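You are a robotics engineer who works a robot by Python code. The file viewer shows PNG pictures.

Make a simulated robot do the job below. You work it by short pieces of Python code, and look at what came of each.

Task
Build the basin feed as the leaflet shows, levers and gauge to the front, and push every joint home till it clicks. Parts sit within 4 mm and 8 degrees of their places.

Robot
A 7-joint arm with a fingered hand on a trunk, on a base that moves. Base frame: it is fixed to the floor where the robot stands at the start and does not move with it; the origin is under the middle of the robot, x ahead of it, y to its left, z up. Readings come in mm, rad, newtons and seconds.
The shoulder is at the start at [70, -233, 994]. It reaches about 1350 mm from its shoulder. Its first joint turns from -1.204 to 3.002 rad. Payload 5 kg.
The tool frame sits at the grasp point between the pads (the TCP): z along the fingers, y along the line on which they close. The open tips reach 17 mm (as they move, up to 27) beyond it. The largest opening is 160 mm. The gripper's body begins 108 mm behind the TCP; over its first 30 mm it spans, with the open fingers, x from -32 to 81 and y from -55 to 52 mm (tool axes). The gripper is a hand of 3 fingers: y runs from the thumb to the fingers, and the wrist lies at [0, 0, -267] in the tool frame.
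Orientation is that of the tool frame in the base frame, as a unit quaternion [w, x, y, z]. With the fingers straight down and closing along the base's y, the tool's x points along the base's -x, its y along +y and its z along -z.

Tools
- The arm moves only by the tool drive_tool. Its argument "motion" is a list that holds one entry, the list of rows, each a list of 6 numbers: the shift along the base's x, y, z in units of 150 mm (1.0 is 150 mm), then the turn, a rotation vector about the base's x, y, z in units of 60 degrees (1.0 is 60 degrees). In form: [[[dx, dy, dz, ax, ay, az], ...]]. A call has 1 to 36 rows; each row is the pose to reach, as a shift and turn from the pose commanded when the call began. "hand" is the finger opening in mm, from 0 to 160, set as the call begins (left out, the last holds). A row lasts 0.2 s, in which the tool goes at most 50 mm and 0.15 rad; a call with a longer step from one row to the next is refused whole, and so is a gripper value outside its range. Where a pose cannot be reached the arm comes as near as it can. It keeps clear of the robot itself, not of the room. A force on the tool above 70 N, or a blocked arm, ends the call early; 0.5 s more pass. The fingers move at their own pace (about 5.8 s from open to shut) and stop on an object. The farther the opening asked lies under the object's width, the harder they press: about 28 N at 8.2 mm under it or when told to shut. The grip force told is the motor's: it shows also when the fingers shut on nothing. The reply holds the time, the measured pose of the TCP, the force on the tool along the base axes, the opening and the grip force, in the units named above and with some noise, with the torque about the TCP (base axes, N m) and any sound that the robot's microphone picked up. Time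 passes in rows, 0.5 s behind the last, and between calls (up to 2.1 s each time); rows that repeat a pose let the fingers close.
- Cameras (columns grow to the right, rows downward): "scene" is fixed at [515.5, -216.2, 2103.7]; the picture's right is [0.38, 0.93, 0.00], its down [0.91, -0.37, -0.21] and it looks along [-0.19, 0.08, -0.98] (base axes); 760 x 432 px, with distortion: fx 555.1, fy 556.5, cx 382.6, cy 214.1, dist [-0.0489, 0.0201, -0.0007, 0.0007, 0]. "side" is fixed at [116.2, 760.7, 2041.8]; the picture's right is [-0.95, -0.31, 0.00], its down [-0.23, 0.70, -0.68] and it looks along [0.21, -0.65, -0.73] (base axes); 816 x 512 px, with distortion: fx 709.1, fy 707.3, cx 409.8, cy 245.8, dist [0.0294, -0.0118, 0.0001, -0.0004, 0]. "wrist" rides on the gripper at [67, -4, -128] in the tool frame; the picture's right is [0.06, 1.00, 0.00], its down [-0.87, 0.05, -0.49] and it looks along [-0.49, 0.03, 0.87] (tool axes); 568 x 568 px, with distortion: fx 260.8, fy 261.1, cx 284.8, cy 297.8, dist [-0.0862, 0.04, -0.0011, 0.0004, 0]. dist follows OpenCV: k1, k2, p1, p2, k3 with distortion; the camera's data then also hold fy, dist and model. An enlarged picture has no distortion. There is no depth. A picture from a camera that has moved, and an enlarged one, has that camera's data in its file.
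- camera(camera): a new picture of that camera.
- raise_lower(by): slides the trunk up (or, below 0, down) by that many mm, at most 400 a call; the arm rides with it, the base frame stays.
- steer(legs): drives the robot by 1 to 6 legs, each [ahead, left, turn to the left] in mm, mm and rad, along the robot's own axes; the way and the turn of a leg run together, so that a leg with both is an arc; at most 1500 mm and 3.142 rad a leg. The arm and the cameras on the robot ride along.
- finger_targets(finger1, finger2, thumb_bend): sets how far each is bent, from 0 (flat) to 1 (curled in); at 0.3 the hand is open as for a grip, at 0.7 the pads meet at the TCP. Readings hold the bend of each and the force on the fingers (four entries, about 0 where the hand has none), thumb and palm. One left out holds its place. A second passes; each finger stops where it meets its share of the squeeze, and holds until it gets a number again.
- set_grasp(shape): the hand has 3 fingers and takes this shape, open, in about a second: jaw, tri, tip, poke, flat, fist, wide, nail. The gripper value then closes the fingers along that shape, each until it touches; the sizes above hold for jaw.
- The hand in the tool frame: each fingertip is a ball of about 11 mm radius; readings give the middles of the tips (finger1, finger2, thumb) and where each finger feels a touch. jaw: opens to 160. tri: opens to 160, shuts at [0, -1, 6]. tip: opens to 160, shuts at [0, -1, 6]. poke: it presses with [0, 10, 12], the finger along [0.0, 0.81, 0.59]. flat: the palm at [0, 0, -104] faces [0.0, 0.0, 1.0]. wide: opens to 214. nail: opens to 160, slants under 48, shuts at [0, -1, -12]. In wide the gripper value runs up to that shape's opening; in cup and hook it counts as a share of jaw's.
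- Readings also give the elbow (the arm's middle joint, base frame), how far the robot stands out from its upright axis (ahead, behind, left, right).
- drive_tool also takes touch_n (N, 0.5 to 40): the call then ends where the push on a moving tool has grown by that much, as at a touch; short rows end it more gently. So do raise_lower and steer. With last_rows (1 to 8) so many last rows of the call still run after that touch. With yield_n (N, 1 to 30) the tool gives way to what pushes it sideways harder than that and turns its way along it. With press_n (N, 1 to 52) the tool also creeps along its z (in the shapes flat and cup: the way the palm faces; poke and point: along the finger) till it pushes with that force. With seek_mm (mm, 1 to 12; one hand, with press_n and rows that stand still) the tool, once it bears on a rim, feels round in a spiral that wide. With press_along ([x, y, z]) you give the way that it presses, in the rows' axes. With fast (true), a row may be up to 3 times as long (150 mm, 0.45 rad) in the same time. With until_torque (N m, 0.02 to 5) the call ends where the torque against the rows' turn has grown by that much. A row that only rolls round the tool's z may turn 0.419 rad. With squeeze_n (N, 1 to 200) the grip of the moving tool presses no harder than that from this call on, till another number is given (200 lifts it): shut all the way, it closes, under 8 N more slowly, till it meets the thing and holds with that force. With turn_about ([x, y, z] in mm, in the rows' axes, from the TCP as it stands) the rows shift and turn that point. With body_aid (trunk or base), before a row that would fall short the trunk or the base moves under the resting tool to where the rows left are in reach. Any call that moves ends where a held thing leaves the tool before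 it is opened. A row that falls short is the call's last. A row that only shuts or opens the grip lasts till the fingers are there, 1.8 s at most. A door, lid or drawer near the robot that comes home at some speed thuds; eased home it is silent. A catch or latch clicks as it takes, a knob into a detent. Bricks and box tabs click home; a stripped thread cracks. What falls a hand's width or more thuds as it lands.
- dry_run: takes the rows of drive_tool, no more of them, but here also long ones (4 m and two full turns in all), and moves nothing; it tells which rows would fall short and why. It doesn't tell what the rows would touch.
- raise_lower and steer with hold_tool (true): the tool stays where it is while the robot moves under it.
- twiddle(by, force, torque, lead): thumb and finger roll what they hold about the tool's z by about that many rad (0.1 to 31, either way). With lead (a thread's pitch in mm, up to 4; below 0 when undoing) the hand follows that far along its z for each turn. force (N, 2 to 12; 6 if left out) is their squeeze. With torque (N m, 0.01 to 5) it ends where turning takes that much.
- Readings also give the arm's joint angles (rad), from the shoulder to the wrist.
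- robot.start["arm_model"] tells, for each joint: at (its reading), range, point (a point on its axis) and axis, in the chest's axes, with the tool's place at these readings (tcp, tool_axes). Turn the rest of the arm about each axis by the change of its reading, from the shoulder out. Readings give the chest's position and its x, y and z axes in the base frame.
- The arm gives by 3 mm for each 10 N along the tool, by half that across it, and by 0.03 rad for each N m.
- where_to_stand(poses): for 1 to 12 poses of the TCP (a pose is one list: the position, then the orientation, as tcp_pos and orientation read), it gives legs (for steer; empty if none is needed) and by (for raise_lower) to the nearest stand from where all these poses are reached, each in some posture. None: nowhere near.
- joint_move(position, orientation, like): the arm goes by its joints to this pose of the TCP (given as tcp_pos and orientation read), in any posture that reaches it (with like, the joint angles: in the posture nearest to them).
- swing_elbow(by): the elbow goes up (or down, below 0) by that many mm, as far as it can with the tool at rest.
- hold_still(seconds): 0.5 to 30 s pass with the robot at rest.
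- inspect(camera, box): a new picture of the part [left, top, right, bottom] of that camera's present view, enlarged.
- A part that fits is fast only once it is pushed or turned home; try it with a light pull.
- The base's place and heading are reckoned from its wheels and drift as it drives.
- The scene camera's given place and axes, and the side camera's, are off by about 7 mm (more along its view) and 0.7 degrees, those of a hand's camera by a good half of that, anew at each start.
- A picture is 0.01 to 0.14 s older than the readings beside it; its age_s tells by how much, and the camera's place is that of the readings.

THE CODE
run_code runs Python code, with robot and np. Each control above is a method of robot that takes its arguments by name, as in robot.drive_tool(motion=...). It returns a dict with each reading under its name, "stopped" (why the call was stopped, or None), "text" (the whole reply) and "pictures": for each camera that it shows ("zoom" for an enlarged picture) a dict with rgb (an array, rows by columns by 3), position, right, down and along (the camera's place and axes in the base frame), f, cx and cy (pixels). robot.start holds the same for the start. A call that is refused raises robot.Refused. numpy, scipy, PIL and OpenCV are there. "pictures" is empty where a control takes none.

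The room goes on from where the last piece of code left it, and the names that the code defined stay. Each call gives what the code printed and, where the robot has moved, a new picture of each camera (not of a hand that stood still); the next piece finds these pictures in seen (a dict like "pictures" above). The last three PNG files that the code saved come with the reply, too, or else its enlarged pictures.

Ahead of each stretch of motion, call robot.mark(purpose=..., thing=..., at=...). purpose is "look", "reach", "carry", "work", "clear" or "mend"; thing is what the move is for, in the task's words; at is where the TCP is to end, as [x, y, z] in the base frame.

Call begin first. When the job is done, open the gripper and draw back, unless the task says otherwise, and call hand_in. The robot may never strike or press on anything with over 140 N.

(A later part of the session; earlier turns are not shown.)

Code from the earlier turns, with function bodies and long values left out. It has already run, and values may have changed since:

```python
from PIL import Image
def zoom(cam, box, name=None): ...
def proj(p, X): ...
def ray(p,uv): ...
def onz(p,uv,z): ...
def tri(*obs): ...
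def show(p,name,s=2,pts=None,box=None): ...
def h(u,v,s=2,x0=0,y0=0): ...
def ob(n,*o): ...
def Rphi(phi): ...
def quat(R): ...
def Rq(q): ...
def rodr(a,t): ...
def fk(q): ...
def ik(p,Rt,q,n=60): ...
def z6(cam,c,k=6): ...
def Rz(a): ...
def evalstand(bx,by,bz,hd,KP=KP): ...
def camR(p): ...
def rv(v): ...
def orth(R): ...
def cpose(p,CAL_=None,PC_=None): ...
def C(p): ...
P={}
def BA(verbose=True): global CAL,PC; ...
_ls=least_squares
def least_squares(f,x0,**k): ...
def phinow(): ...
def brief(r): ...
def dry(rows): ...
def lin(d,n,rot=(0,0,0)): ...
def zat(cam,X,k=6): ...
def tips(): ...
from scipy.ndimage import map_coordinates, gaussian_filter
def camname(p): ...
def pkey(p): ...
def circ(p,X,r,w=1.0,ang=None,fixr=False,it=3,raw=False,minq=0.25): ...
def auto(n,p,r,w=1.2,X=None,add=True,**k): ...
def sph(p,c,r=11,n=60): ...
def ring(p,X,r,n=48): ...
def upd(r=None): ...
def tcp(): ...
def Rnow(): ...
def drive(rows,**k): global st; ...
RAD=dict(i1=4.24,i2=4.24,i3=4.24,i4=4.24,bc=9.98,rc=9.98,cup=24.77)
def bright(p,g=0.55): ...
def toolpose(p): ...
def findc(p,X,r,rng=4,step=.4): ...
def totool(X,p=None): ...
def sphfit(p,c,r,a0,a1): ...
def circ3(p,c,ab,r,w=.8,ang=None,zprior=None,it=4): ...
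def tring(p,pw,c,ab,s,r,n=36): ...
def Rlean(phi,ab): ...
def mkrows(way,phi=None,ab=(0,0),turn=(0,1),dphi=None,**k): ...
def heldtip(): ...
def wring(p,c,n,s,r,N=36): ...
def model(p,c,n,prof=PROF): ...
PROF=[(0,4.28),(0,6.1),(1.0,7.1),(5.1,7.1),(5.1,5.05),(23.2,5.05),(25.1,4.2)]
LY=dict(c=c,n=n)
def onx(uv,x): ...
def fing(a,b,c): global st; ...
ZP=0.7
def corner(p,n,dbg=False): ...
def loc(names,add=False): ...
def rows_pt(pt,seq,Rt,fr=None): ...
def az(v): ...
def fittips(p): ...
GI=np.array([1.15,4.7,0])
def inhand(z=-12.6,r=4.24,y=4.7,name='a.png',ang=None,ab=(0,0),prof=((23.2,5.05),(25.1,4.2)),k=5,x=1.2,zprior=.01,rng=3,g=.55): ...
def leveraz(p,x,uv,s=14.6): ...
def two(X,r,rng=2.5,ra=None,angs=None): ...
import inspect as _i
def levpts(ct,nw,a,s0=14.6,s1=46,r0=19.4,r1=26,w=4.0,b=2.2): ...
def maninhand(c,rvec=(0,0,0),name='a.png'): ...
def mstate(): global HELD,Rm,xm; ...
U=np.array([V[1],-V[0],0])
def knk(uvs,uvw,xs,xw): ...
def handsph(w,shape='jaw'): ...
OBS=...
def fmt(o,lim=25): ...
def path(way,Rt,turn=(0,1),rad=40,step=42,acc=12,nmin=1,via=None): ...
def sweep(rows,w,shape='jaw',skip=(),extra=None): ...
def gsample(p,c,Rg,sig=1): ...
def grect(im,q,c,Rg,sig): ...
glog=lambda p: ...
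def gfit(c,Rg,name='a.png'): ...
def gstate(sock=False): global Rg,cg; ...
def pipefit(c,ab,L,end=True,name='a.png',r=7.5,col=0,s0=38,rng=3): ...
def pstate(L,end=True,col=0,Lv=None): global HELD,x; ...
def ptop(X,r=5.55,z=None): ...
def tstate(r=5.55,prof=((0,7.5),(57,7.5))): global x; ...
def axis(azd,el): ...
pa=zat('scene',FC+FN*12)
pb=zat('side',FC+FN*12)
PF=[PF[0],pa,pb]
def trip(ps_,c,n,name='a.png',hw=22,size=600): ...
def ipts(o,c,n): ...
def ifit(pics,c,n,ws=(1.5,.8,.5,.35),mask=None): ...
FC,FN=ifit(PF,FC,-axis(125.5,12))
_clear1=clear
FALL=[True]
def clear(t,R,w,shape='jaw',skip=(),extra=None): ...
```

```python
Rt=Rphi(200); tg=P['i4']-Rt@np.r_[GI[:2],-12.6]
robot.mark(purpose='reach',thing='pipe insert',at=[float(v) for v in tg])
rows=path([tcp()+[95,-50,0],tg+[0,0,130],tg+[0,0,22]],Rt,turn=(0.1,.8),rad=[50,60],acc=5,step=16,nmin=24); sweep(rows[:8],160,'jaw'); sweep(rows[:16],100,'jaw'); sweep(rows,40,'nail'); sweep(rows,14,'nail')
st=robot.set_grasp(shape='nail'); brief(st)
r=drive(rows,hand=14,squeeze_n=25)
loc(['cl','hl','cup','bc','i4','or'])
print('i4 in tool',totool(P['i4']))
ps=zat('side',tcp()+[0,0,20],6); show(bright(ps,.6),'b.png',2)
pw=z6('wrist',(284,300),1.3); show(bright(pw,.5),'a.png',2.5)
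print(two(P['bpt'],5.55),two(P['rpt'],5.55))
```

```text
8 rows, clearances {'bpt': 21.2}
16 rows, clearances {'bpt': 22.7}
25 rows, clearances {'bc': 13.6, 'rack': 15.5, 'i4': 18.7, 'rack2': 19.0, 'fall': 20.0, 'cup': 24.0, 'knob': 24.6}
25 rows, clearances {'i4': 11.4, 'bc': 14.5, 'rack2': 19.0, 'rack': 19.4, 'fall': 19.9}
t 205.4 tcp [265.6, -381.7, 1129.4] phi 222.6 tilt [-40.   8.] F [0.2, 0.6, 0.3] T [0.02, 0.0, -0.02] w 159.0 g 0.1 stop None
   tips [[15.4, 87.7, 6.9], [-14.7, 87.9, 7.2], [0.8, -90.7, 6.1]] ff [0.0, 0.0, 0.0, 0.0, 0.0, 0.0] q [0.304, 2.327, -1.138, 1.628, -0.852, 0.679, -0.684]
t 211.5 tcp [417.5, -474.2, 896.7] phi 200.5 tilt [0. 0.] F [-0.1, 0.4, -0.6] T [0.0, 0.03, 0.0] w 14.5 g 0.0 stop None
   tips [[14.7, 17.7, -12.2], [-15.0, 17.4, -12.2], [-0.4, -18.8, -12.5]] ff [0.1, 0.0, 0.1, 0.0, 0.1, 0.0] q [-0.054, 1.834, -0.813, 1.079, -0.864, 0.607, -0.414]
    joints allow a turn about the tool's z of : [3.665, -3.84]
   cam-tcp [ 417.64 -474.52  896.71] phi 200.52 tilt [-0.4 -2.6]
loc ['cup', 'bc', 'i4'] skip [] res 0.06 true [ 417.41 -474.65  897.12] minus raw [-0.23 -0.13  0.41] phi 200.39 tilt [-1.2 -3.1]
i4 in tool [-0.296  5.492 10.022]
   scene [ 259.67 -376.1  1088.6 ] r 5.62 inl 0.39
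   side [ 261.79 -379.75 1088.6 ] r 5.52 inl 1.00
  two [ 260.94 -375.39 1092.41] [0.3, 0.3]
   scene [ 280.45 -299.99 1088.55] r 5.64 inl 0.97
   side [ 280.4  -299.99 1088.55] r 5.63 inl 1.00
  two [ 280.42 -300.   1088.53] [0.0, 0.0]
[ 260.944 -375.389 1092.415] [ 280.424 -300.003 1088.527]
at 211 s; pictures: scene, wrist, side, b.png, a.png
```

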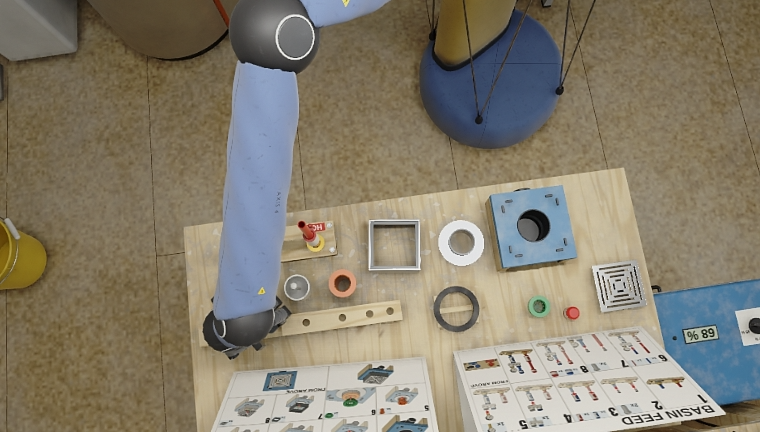

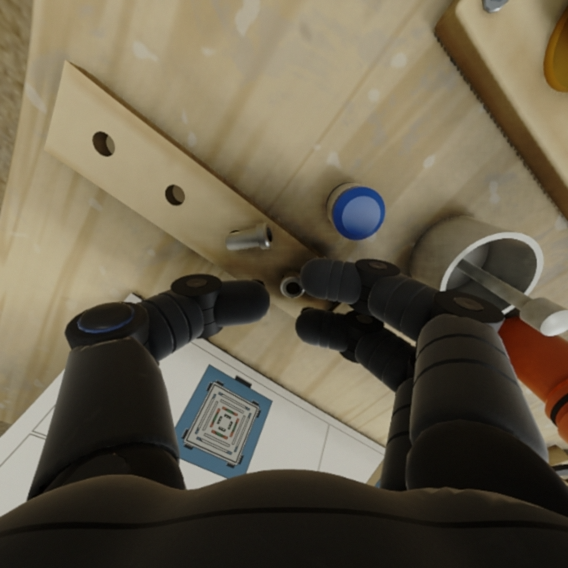

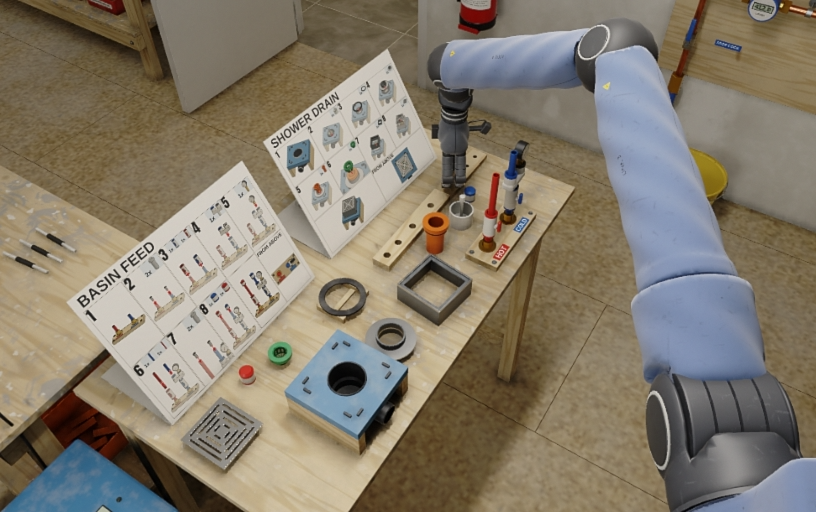

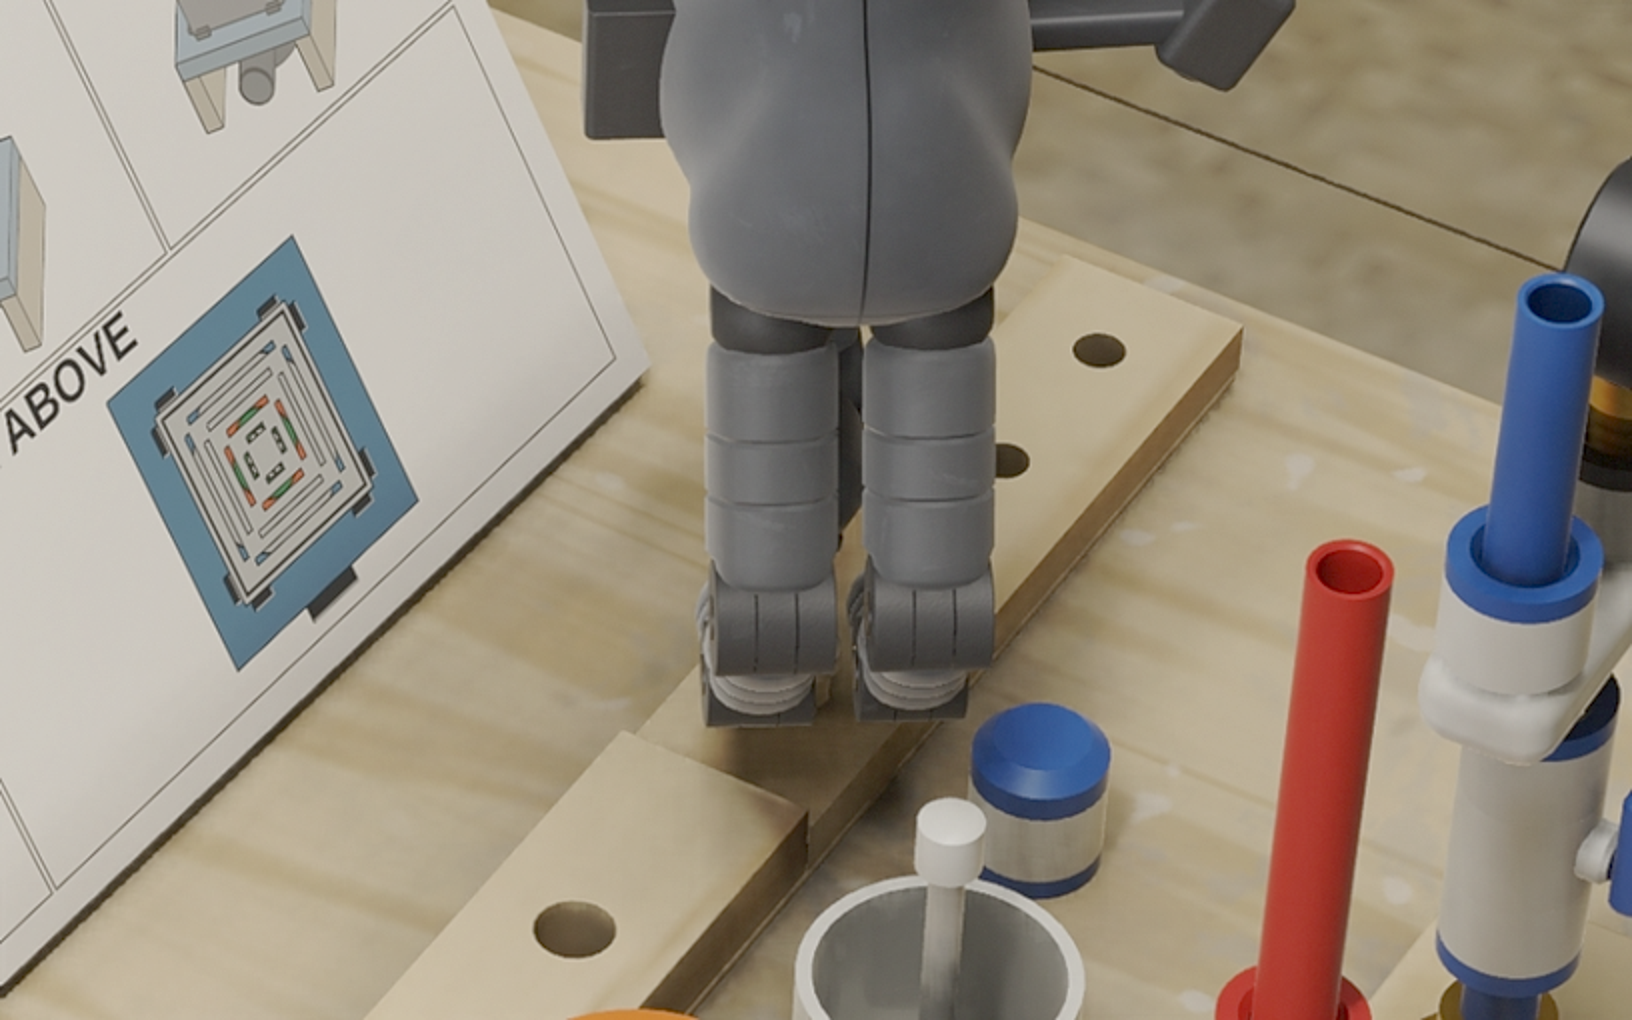

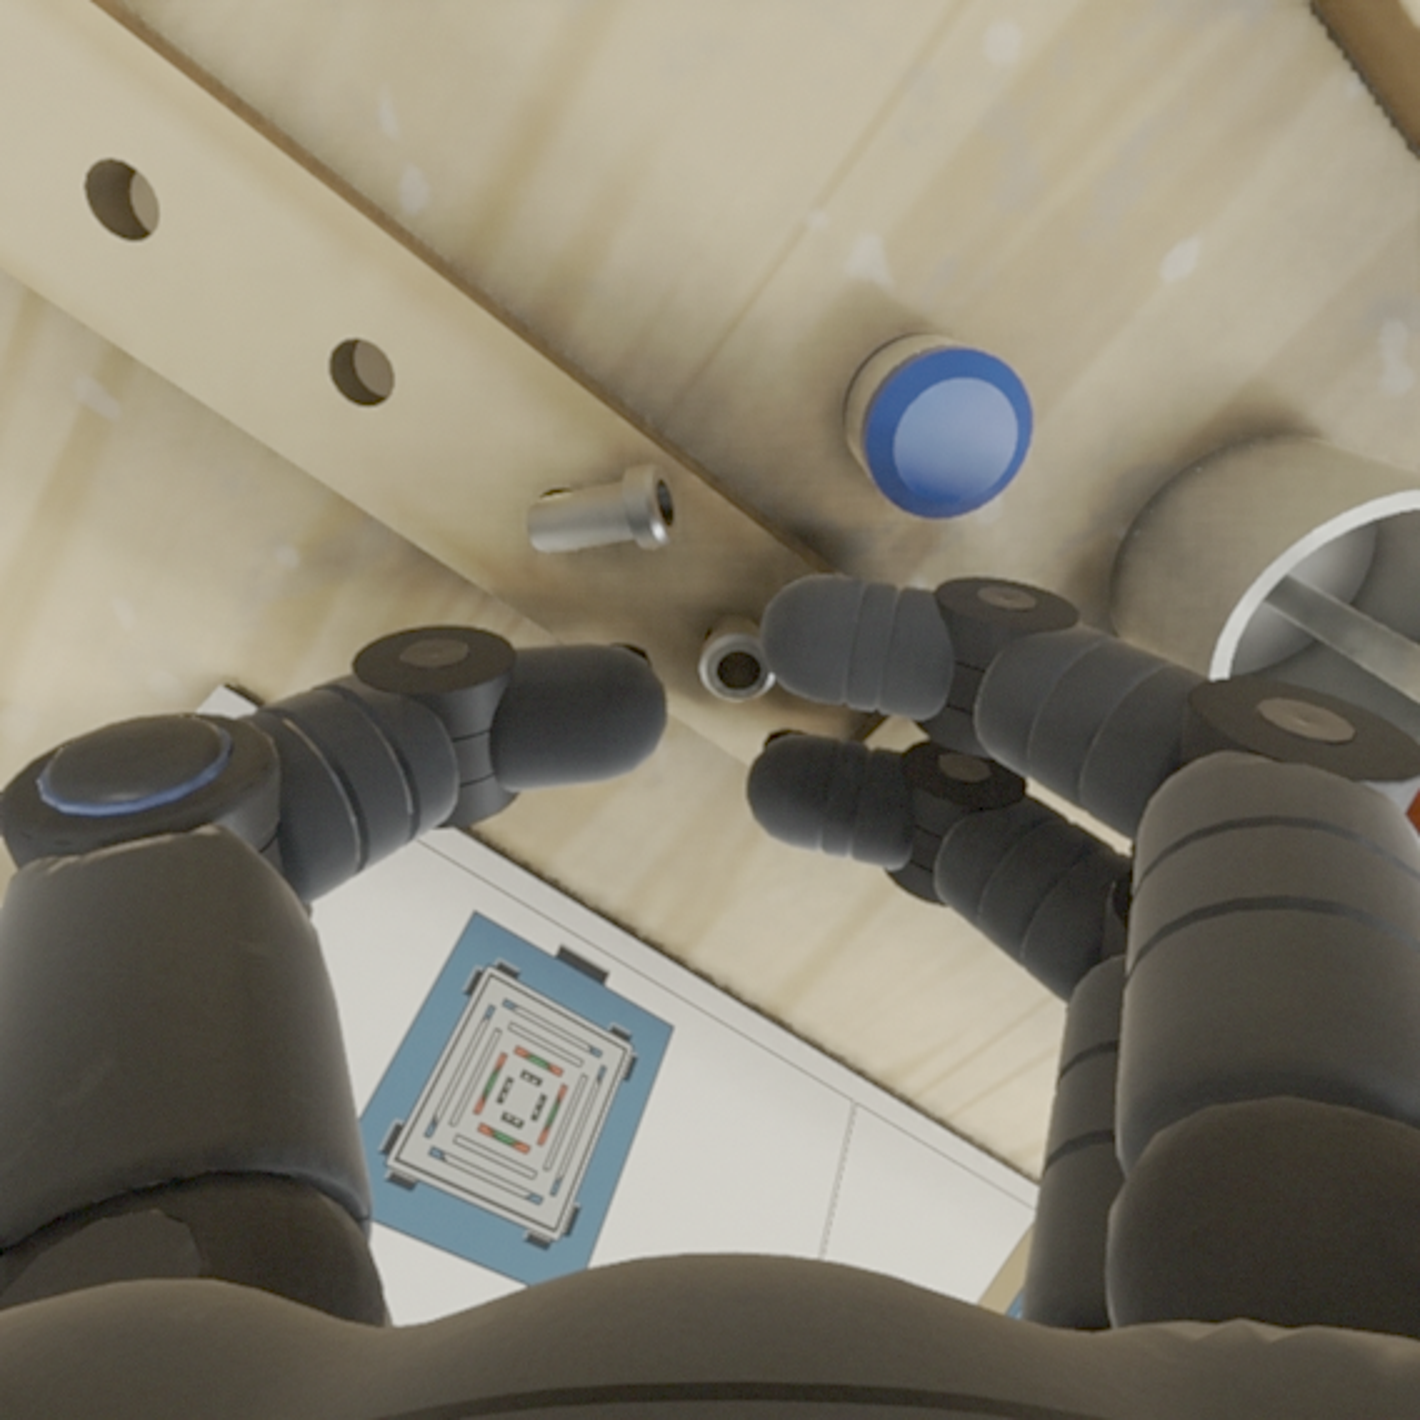

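```python
t,R=toolpose(pw)
def onplane(uv,x0):
    o,d=ray(C(pw),h(*uv,2.5)); o=(o-t)@R; d=d@R; return (o+d*(x0-o[0])/d[0]).round(1)
for nm,uv,x0 in (('td',(435,652),14.0),('tm',(133,761),16.1),('f1d',(1007,598),27.3),('f2d',(963,768),-2.7),('f1m',(1305,719),28.3)): print(nm,onplane(uv,x0))
pz=z6('wrist',(283,292),4); show(bright(pz,.45),'a.png',2.5)
PF.append(zat('wrist',FC+FN*12,6)); FC,FN=ifit(PF,FC,FN); trip(PF,FC,FN,'b.png',size=480)
```

```text
td [ 14.  -42.7 -17.4]
tm [ 16.1 -65.6 -52.8]
f1d [ 27.3  42.8 -15.9]
f2d [ -2.7  42.3 -16.6]
f1m [ 28.3  64.9 -51.2]
insert face [ 393.03 -494.11  881.22] axis [ 0.614 -0.761 -0.211] az 128.9 dip 12.2 inl 0.76 [79, 73, 78, 68]
at 211 s; pictures: a.png, b.png
```

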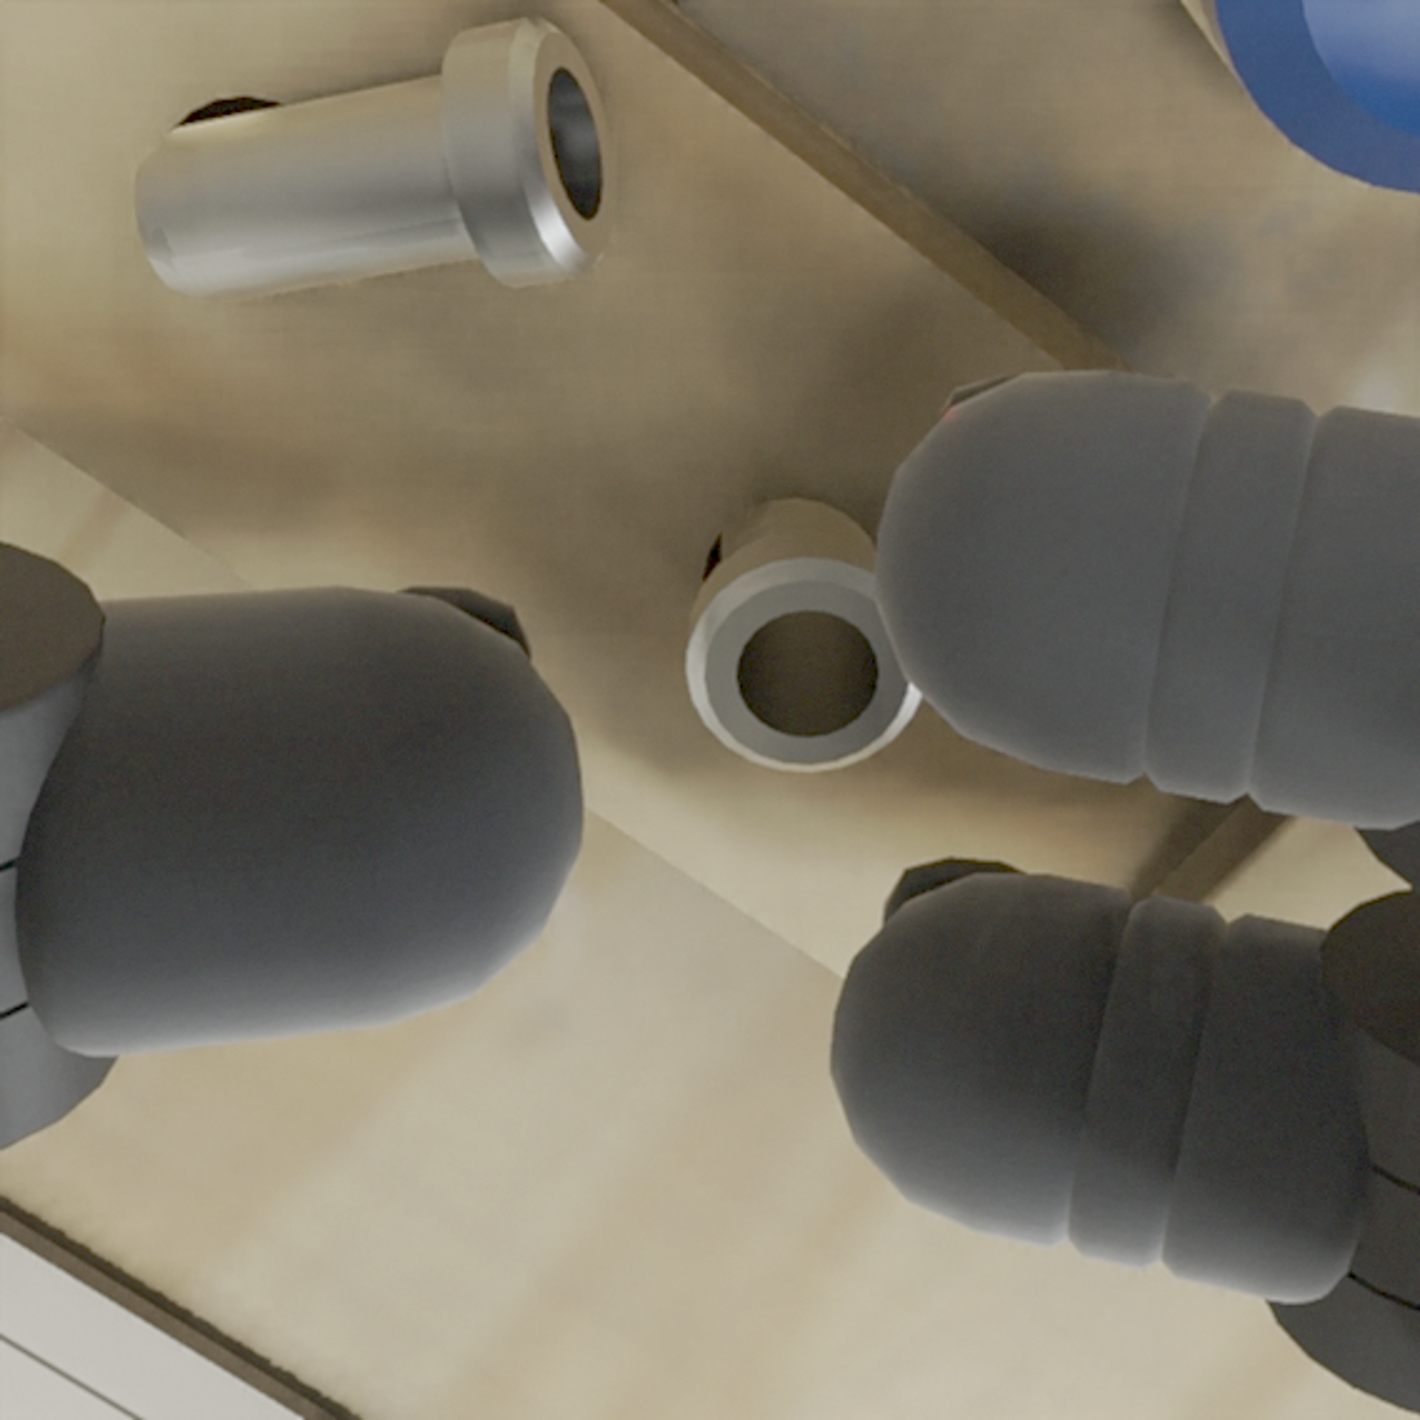

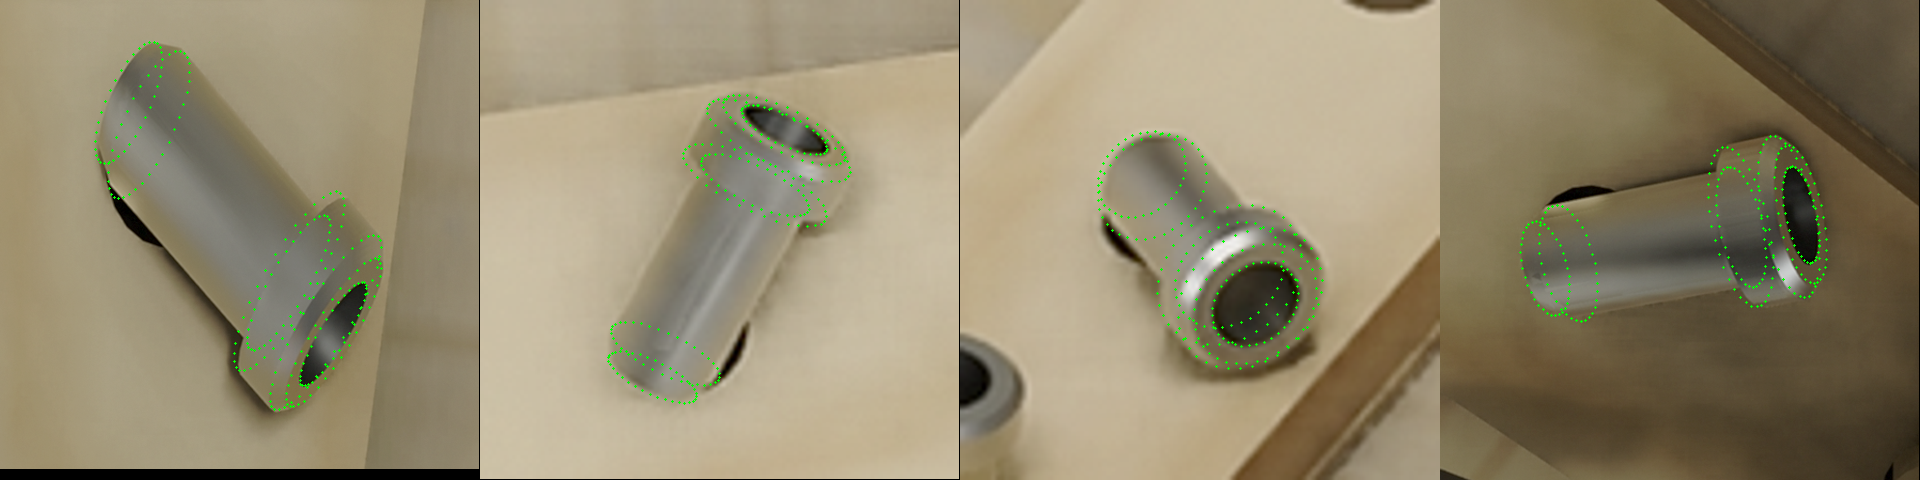

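```python
src=_i.getsource(handsph).replace("ch={'t':[(-36.5-d,-9.5,11.3),(-60-d,-17,11.5),(-79-d,-52,13),(-35,-104,17)],'f':[(33.5+d,-9.5,10.2),(58.5+d,-15,10.3),(76.5+d,-53,11.6),(42,-104,13)]}",
 "d=(w-14.5)/2; ch={'t':[(-19.3-d,-9.5,11.3),(-42.7-d,-17.4,11.3),(-65.6-.6*d,-52.8,13),(-35,-104,17)],'f':[(17+d,-9.5,10.2),(42.5+d,-16.2,10.2),(64.9+.6*d,-51.2,11.6),(42,-104,13)]}").replace("c[0,2]-.5)+e*s),3])","c[0,2]-.5)+e*s),1.5])")
exec(src)
P['bpt']=np.array([261.8,-379.0,1089.2]); OBS['bpt']=(P['bpt']+[0,0,.7],7.5)
gi=np.r_[GI[:2],-12.6]
r=drive(rows_pt(gi,[P['i4']+[0,0,z] for z in (17,12,8,4,1.5,0)],Rt,fr=[.7,1]),touch_n=4)
loc(['cup','bc','i4']); print('i4 in tool',totool(P['i4']))
x,p=inhand()
```

```text
t 213.0 tcp [419.5, -472.2, 874.6] phi 199.9 tilt [-2. -0.] F [-0.1, 0.0, 2.5] T [0.12, 0.02, 0.02] w 14.6 g 0.1 stop None
   tips [[14.7, 17.7, -12.2], [-15.9, 16.3, -11.8], [-0.4, -18.8, -12.5]] ff [0.1, 3.1, 0.0, 0.0, 0.0, 0.0] q [-0.086, 1.801, -0.778, 1.058, -0.864, 0.593, -0.412]
    touch : [None, [-16.9, 34.1, -6.5], None]
    joints allow a turn about the tool's z of : [3.665, -3.84]
   cam-tcp [ 418.76 -473.04  875.39] phi 200.01 tilt [-2.1  0.8]
loc ['bc', 'i4'] skip ['cup'] res 0.04 true [ 418.67 -473.01  875.36] minus raw [-0.08  0.03 -0.03] phi 199.84 tilt [-3.3  1.1]
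i4 in tool [  1.553   4.383 -11.714]
in hand [  2.06   4.36 -12.66] tilt deg [-0.5 -0.1] inl 1.00
at 213 s; pictures: scene, wrist, side, a.png
```

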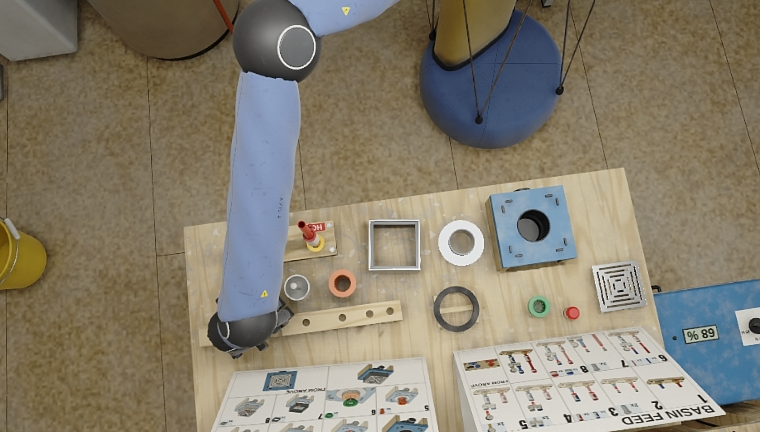

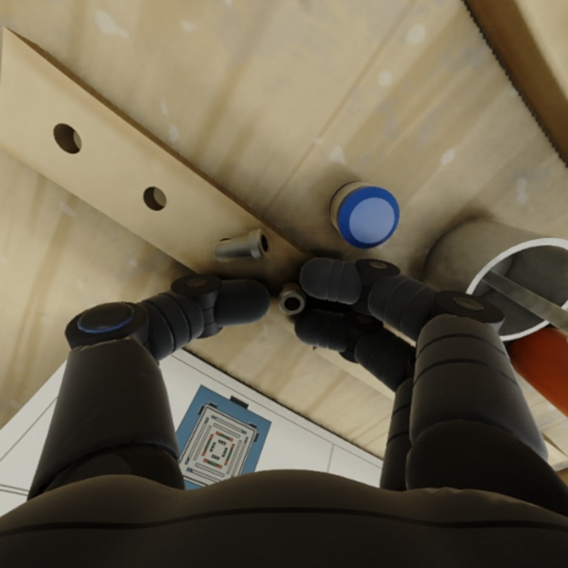

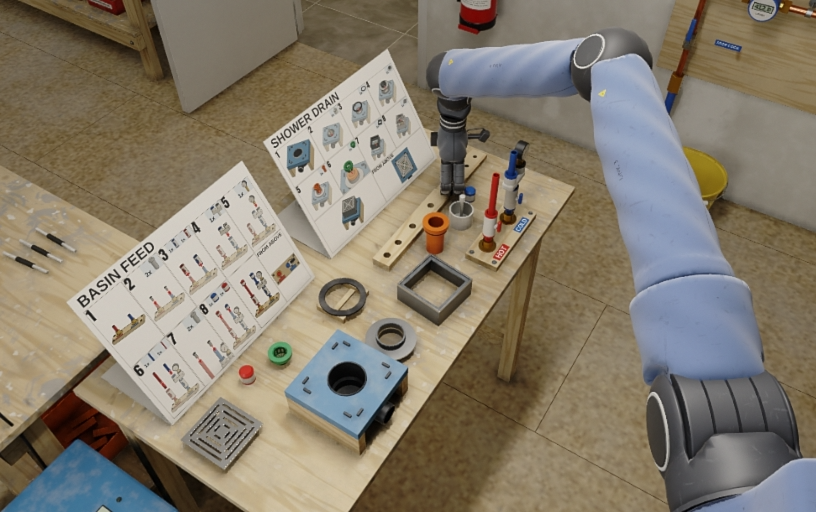

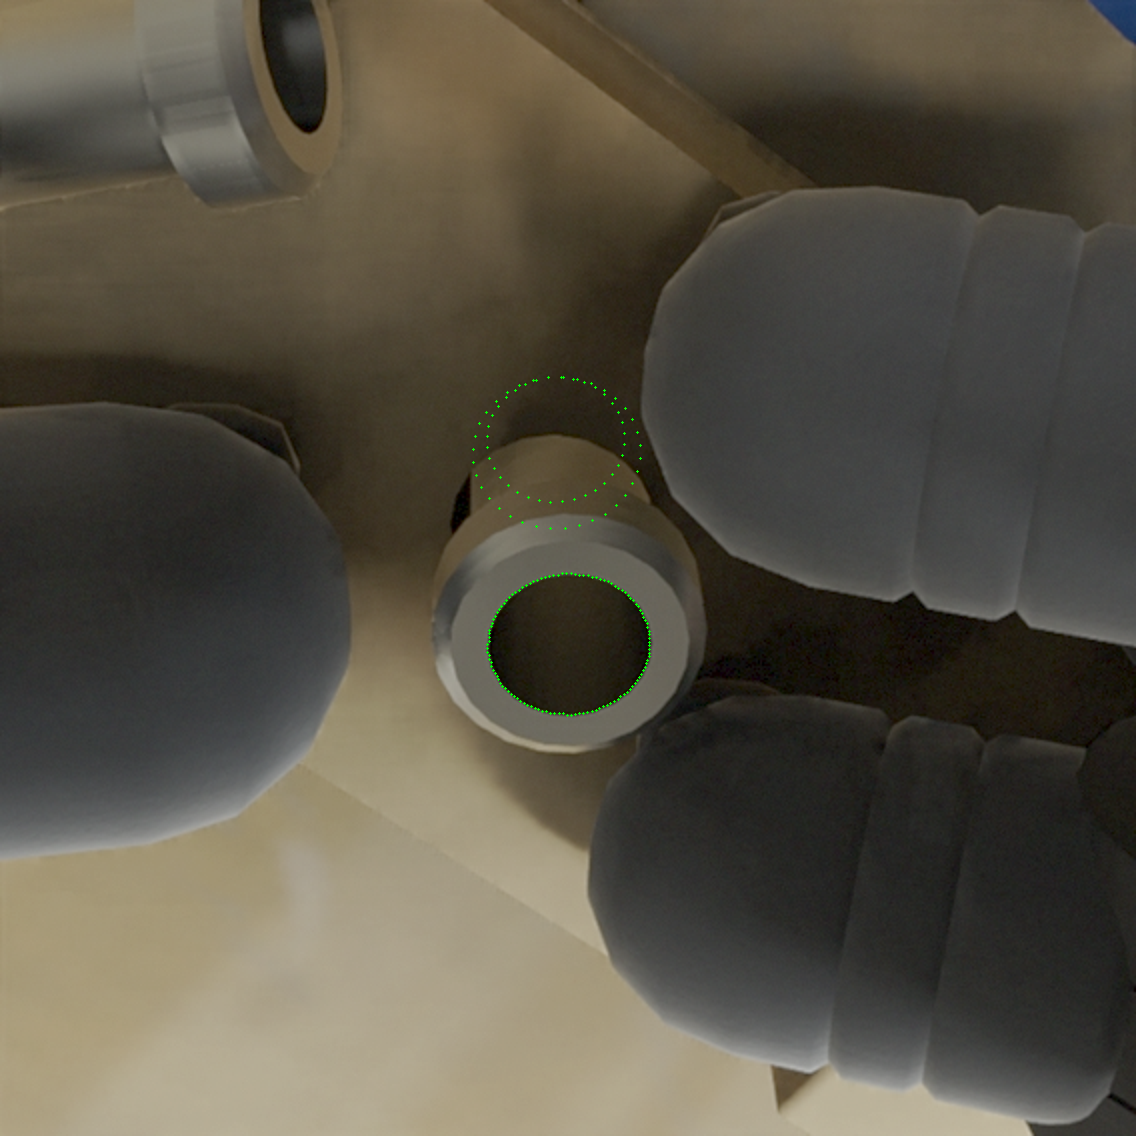

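```python
d=Rnow()@np.array([.4,-.3,0])
r=drive([np.r_[(d+[0,0,z])/150,0,0,0] for z in (1.1,1.0,.5,.35,.35)],hand=3,squeeze_n=5)
loc(['bc','cup'])
x,p=inhand()
```

```text
t 214.4 tcp [418.1, -472.9, 876.6] phi 199.9 tilt [-2.  2.] F [-0.4, 0.4, 3.3] T [0.1, -0.02, 0.02] w 1.9 g 5.0 stop None
   tips [[14.7, 8.7, -11.6], [-15.3, 12.1, -11.6], [0.2, -11.6, -13.7]] ff [1.3, 5.0, 0.0, 0.0, 2.6, 0.0] q [-0.087, 1.801, -0.78, 1.054, -0.864, 0.597, -0.414]
    touch : [[6.2, 7.2, -11.9], [-14.7, 37.3, -6.8], [-0.5, -1.5, -14.3]]
    joints allow a turn about the tool's z of : [3.665, -3.84]
   cam-tcp [ 417.6  -472.02  875.41] phi 199.91 tilt [-3.   3.3]
loc ['bc'] skip ['cup'] res 0.01 true [ 418.12 -473.43  874.9 ] minus raw [ 0.52 -1.4  -0.5 ] phi 199.90 tilt [-2.8  2.6]
in hand [  0.78   5.2  -13.26] tilt deg [ 0.7 -4.3] inl 0.98
at 214 s; pictures: scene, wrist, side, a.png
```

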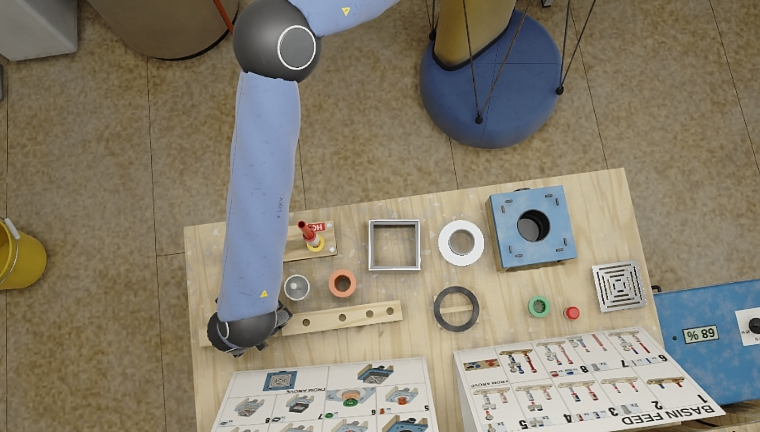

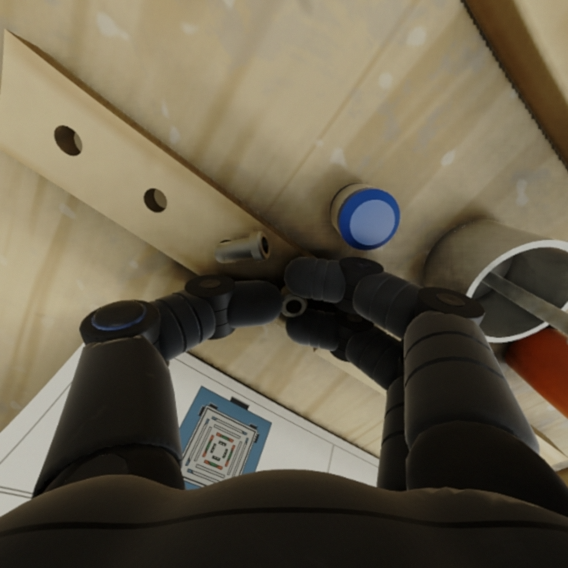

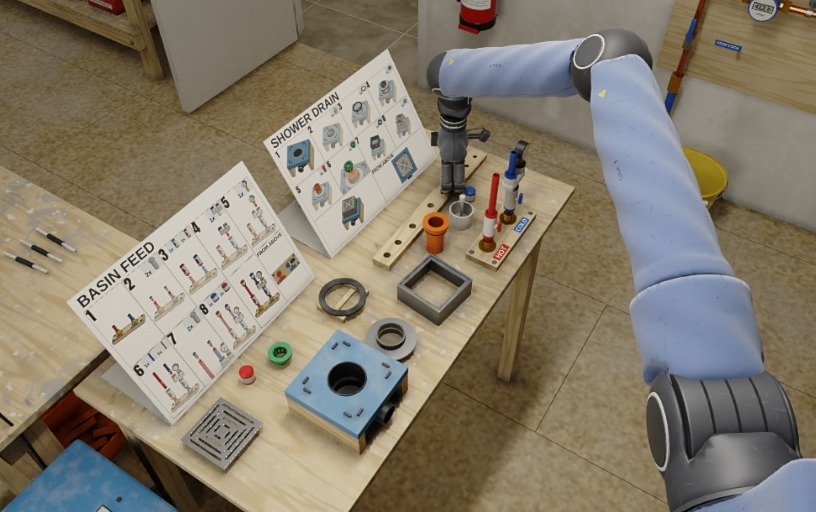

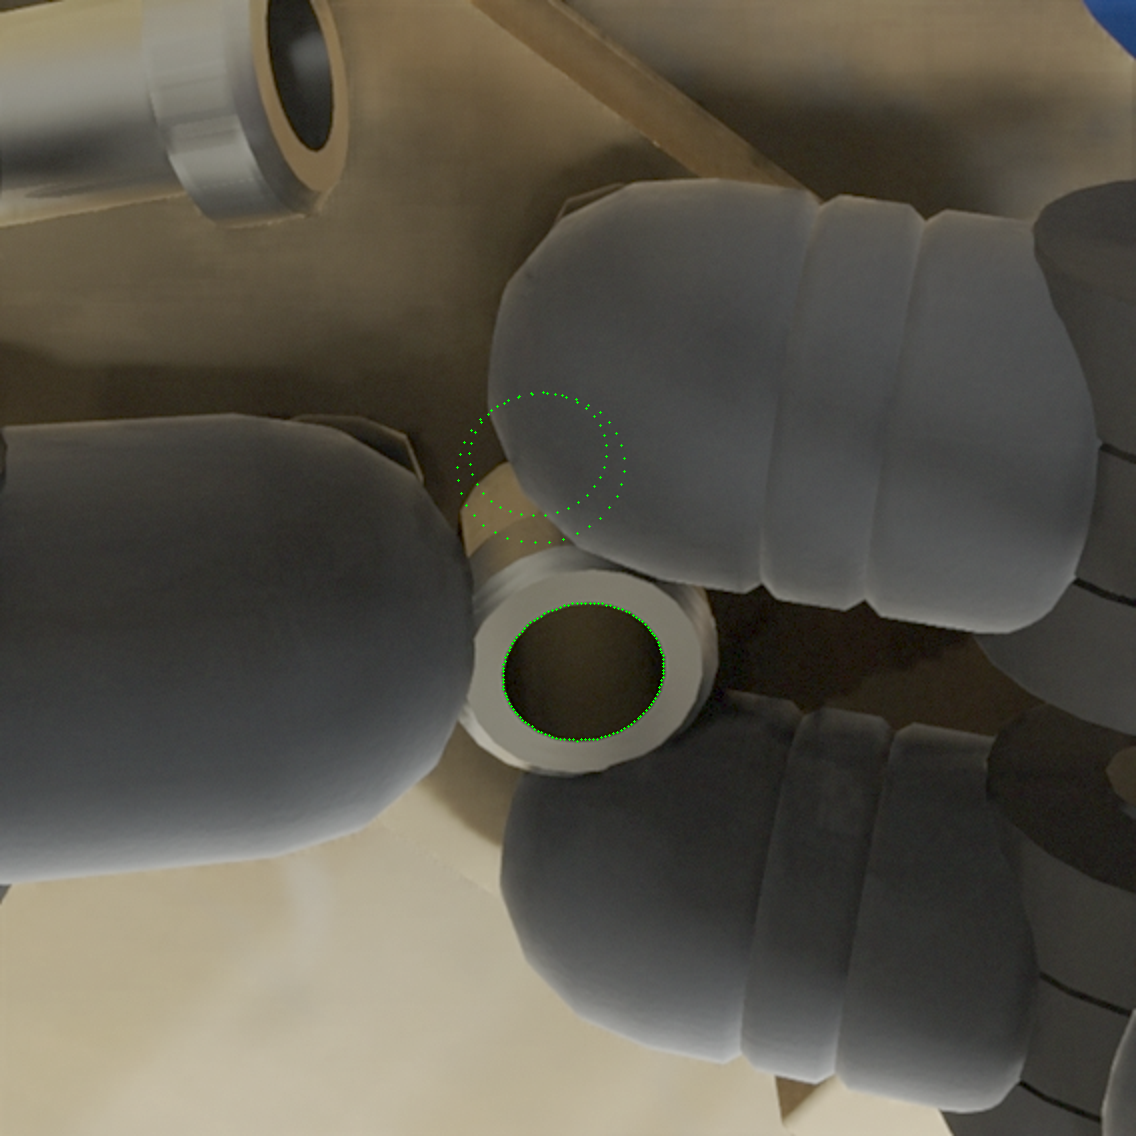

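```python
TOP=P['bpt']+[0,0,ZP]
robot.mark(purpose='carry',thing='pipe insert',at=[float(v) for v in TOP+[0,0,5.1-12.6]])
r=drive(lin([0,0,6],2))
RAD.pop('i4'); OBS.pop('i4')
loc(['bc','cup'])
x,p=inhand(z=-13,y=5.2,x=.8,ab=x[3:])
```

```text
t 215.2 tcp [418.8, -473.3, 880.0] phi 199.9 tilt [-4. -3.] F [-1.3, 0.1, 0.1] T [-0.02, 0.01, 0.0] w 2.2 g 4.7 stop None
   tips [[14.7, 8.7, -11.6], [-15.3, 12.1, -11.6], [0.2, -11.6, -13.7]] ff [1.4, 2.1, 0.0, 0.1, 2.6, 0.0] q [-0.08, 1.81, -0.785, 1.061, -0.867, 0.595, -0.41]
    touch : [[6.5, 6.7, -11.5], [-7.2, 7.8, -12.9], [-0.4, -1.4, -13.1]]
    joints allow a turn about the tool's z of : [3.665, -3.84]
   cam-tcp [ 419.17 -474.23  880.42] phi 199.91 tilt [-3.9 -1.4]
loc ['bc', 'cup'] skip [] res 0.01 true [ 418.78 -473.72  880.14] minus raw [-0.39  0.51 -0.28] phi 199.87 tilt [-4.2 -1.4]
in hand [  0.84   5.14 -13.63] tilt deg [ 0.3 -2.8] inl 0.99
at 215 s; pictures: scene, wrist, side, a.png
```

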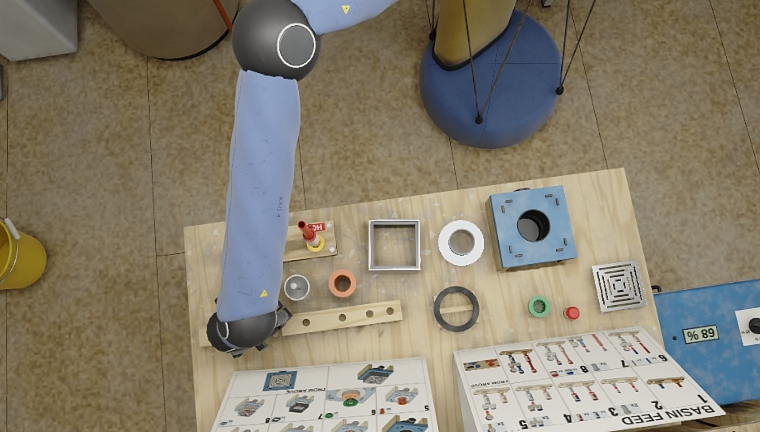

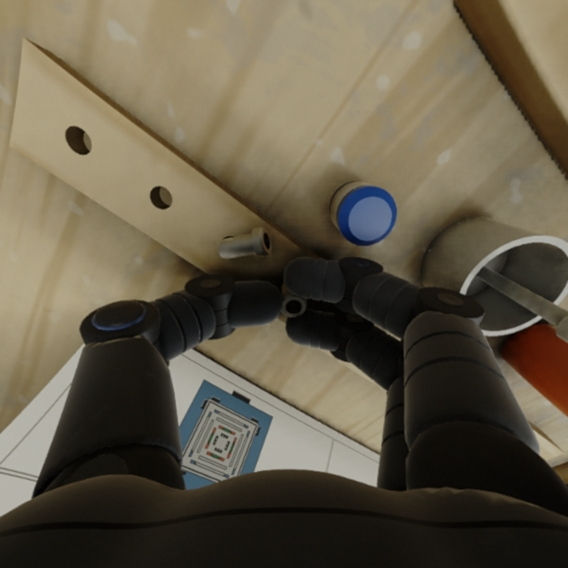

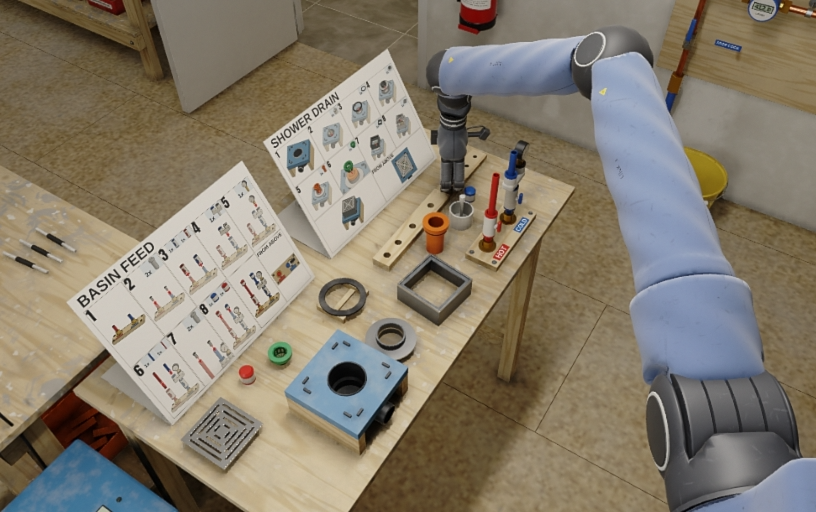

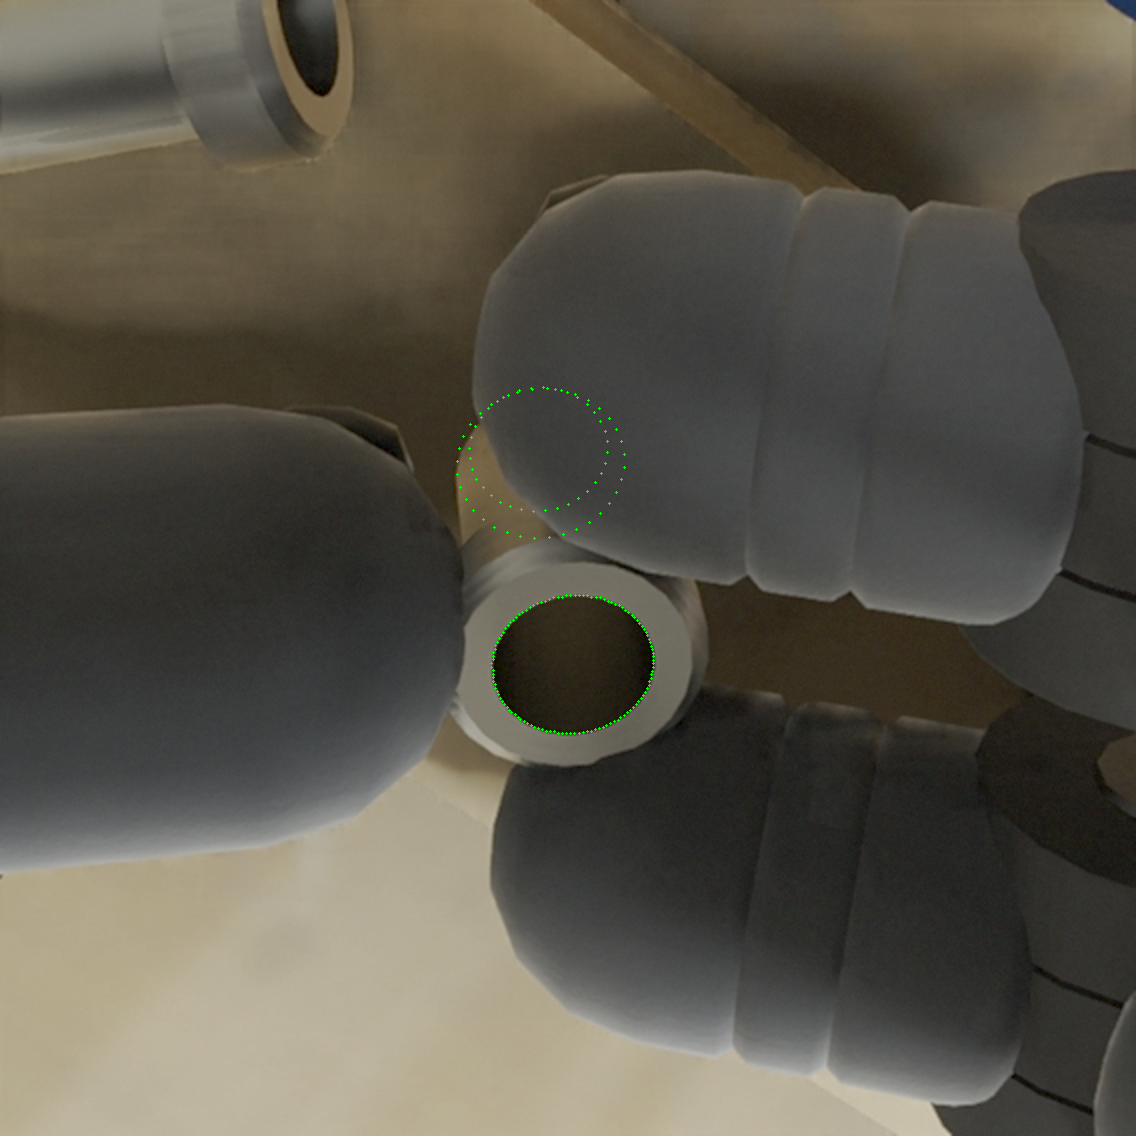

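```python
HELD=dict(c=x[:3].copy(),ab=x[3:].copy(),L=25.1)
Rt=Rlean(223,HELD['ab']); tgt=TOP+[0,0,8]-Rt@heldtip(); p0=tcp()
rows=path([p0+[0,0,130],tgt+100*U+[0,0,16],tgt+[0,0,12],tgt],Rt,turn=(.15,.9),rad=[80,60,12],acc=9)
n=np.r_[HELD['ab'],1]; ext=np.array([np.r_[HELD['c']+n*s,5] for s in (12,20)])
sweep(rows,2,'nail',extra=ext)
r=drive(rows)
def istate():
    global x,HELD
    loc(['cl','hl','cup','bc','or'])
    x,p=inhand(z=x[2],y=x[1],x=x[0],ab=x[3:],name=None); HELD=dict(c=x[:3].copy(),ab=x[3:].copy(),L=25.1)
    ct=tcp()+Rnow()@x[:3]; nw=Rnow()@np.r_[x[3:],1]; print('tip-top',tcp()+Rnow()@heldtip()-TOP,'axis',nw,'top',ct)
    show(bright(p,.5),'a.png',1.7,pts=np.concatenate([model(p,ct,nw,PROF[-2:]),ring(p,TOP,7.5)]))
    ps=zat('side',TOP,6); uv=proj(C(ps),TOP)[0]
    show(bright(ps,.6),'b.png',5,pts=np.concatenate([model(ps,ct,nw,PROF[-2:]),ring(ps,TOP,7.5)]),box=(uv[0]-90,uv[1]-110,uv[0]+90,uv[1]+70))
istate()
```

```text
14 rows, clearances {'rack2': -2.8, 'bc': 5.4, 'bpt': 8.1, 'rack': 8.1, 'fall': 11.3, 'table': 13.0}
t 219.0 tcp [266.5, -380.6, 1109.8] phi 222.7 tilt [-29.  42.] F [-0.5, 0.5, -0.7] T [0.04, 0.02, 0.0] w 2.1 g 5.2 stop None
   tips [[14.7, 8.7, -11.6], [-15.3, 12.1, -11.6], [0.2, -11.6, -13.7]] ff [1.4, 2.2, 0.0, 0.0, 2.5, 0.0] q [0.318, 2.302, -1.168, 1.616, -0.824, 0.693, -0.688]
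    touch : [[6.6, 7.1, -11.8], [-7.5, 8.1, -12.9], [0.1, -1.9, -12.6]]
    joints allow a turn about the tool's z of : [3.84, -3.316]
   cam-tcp [ 265.04 -380.88 1110.  ] phi 222.90 tilt [-30.1  41.2]
loc ['cl1', 'cl2', 'cl4', 'hl1', 'hl4', 'cup', 'bc', 'or'] skip ['cl3', 'hl2', 'hl3'] res 0.08 true [ 265.7  -380.87 1109.29] minus raw [ 0.65  0.01 -0.71] phi 222.84 tilt [-30.6  39.1]
in hand [  0.43   5.24 -12.97] tilt deg [ 0.7 -3.5] inl 0.99
tip-top [0.465 0.832 7.502] axis [ 0.002 -0.013 -1.002] top [ 262.218 -377.832 1122.5  ]
at 219 s; pictures: scene, wrist, side, a.png, b.png
```

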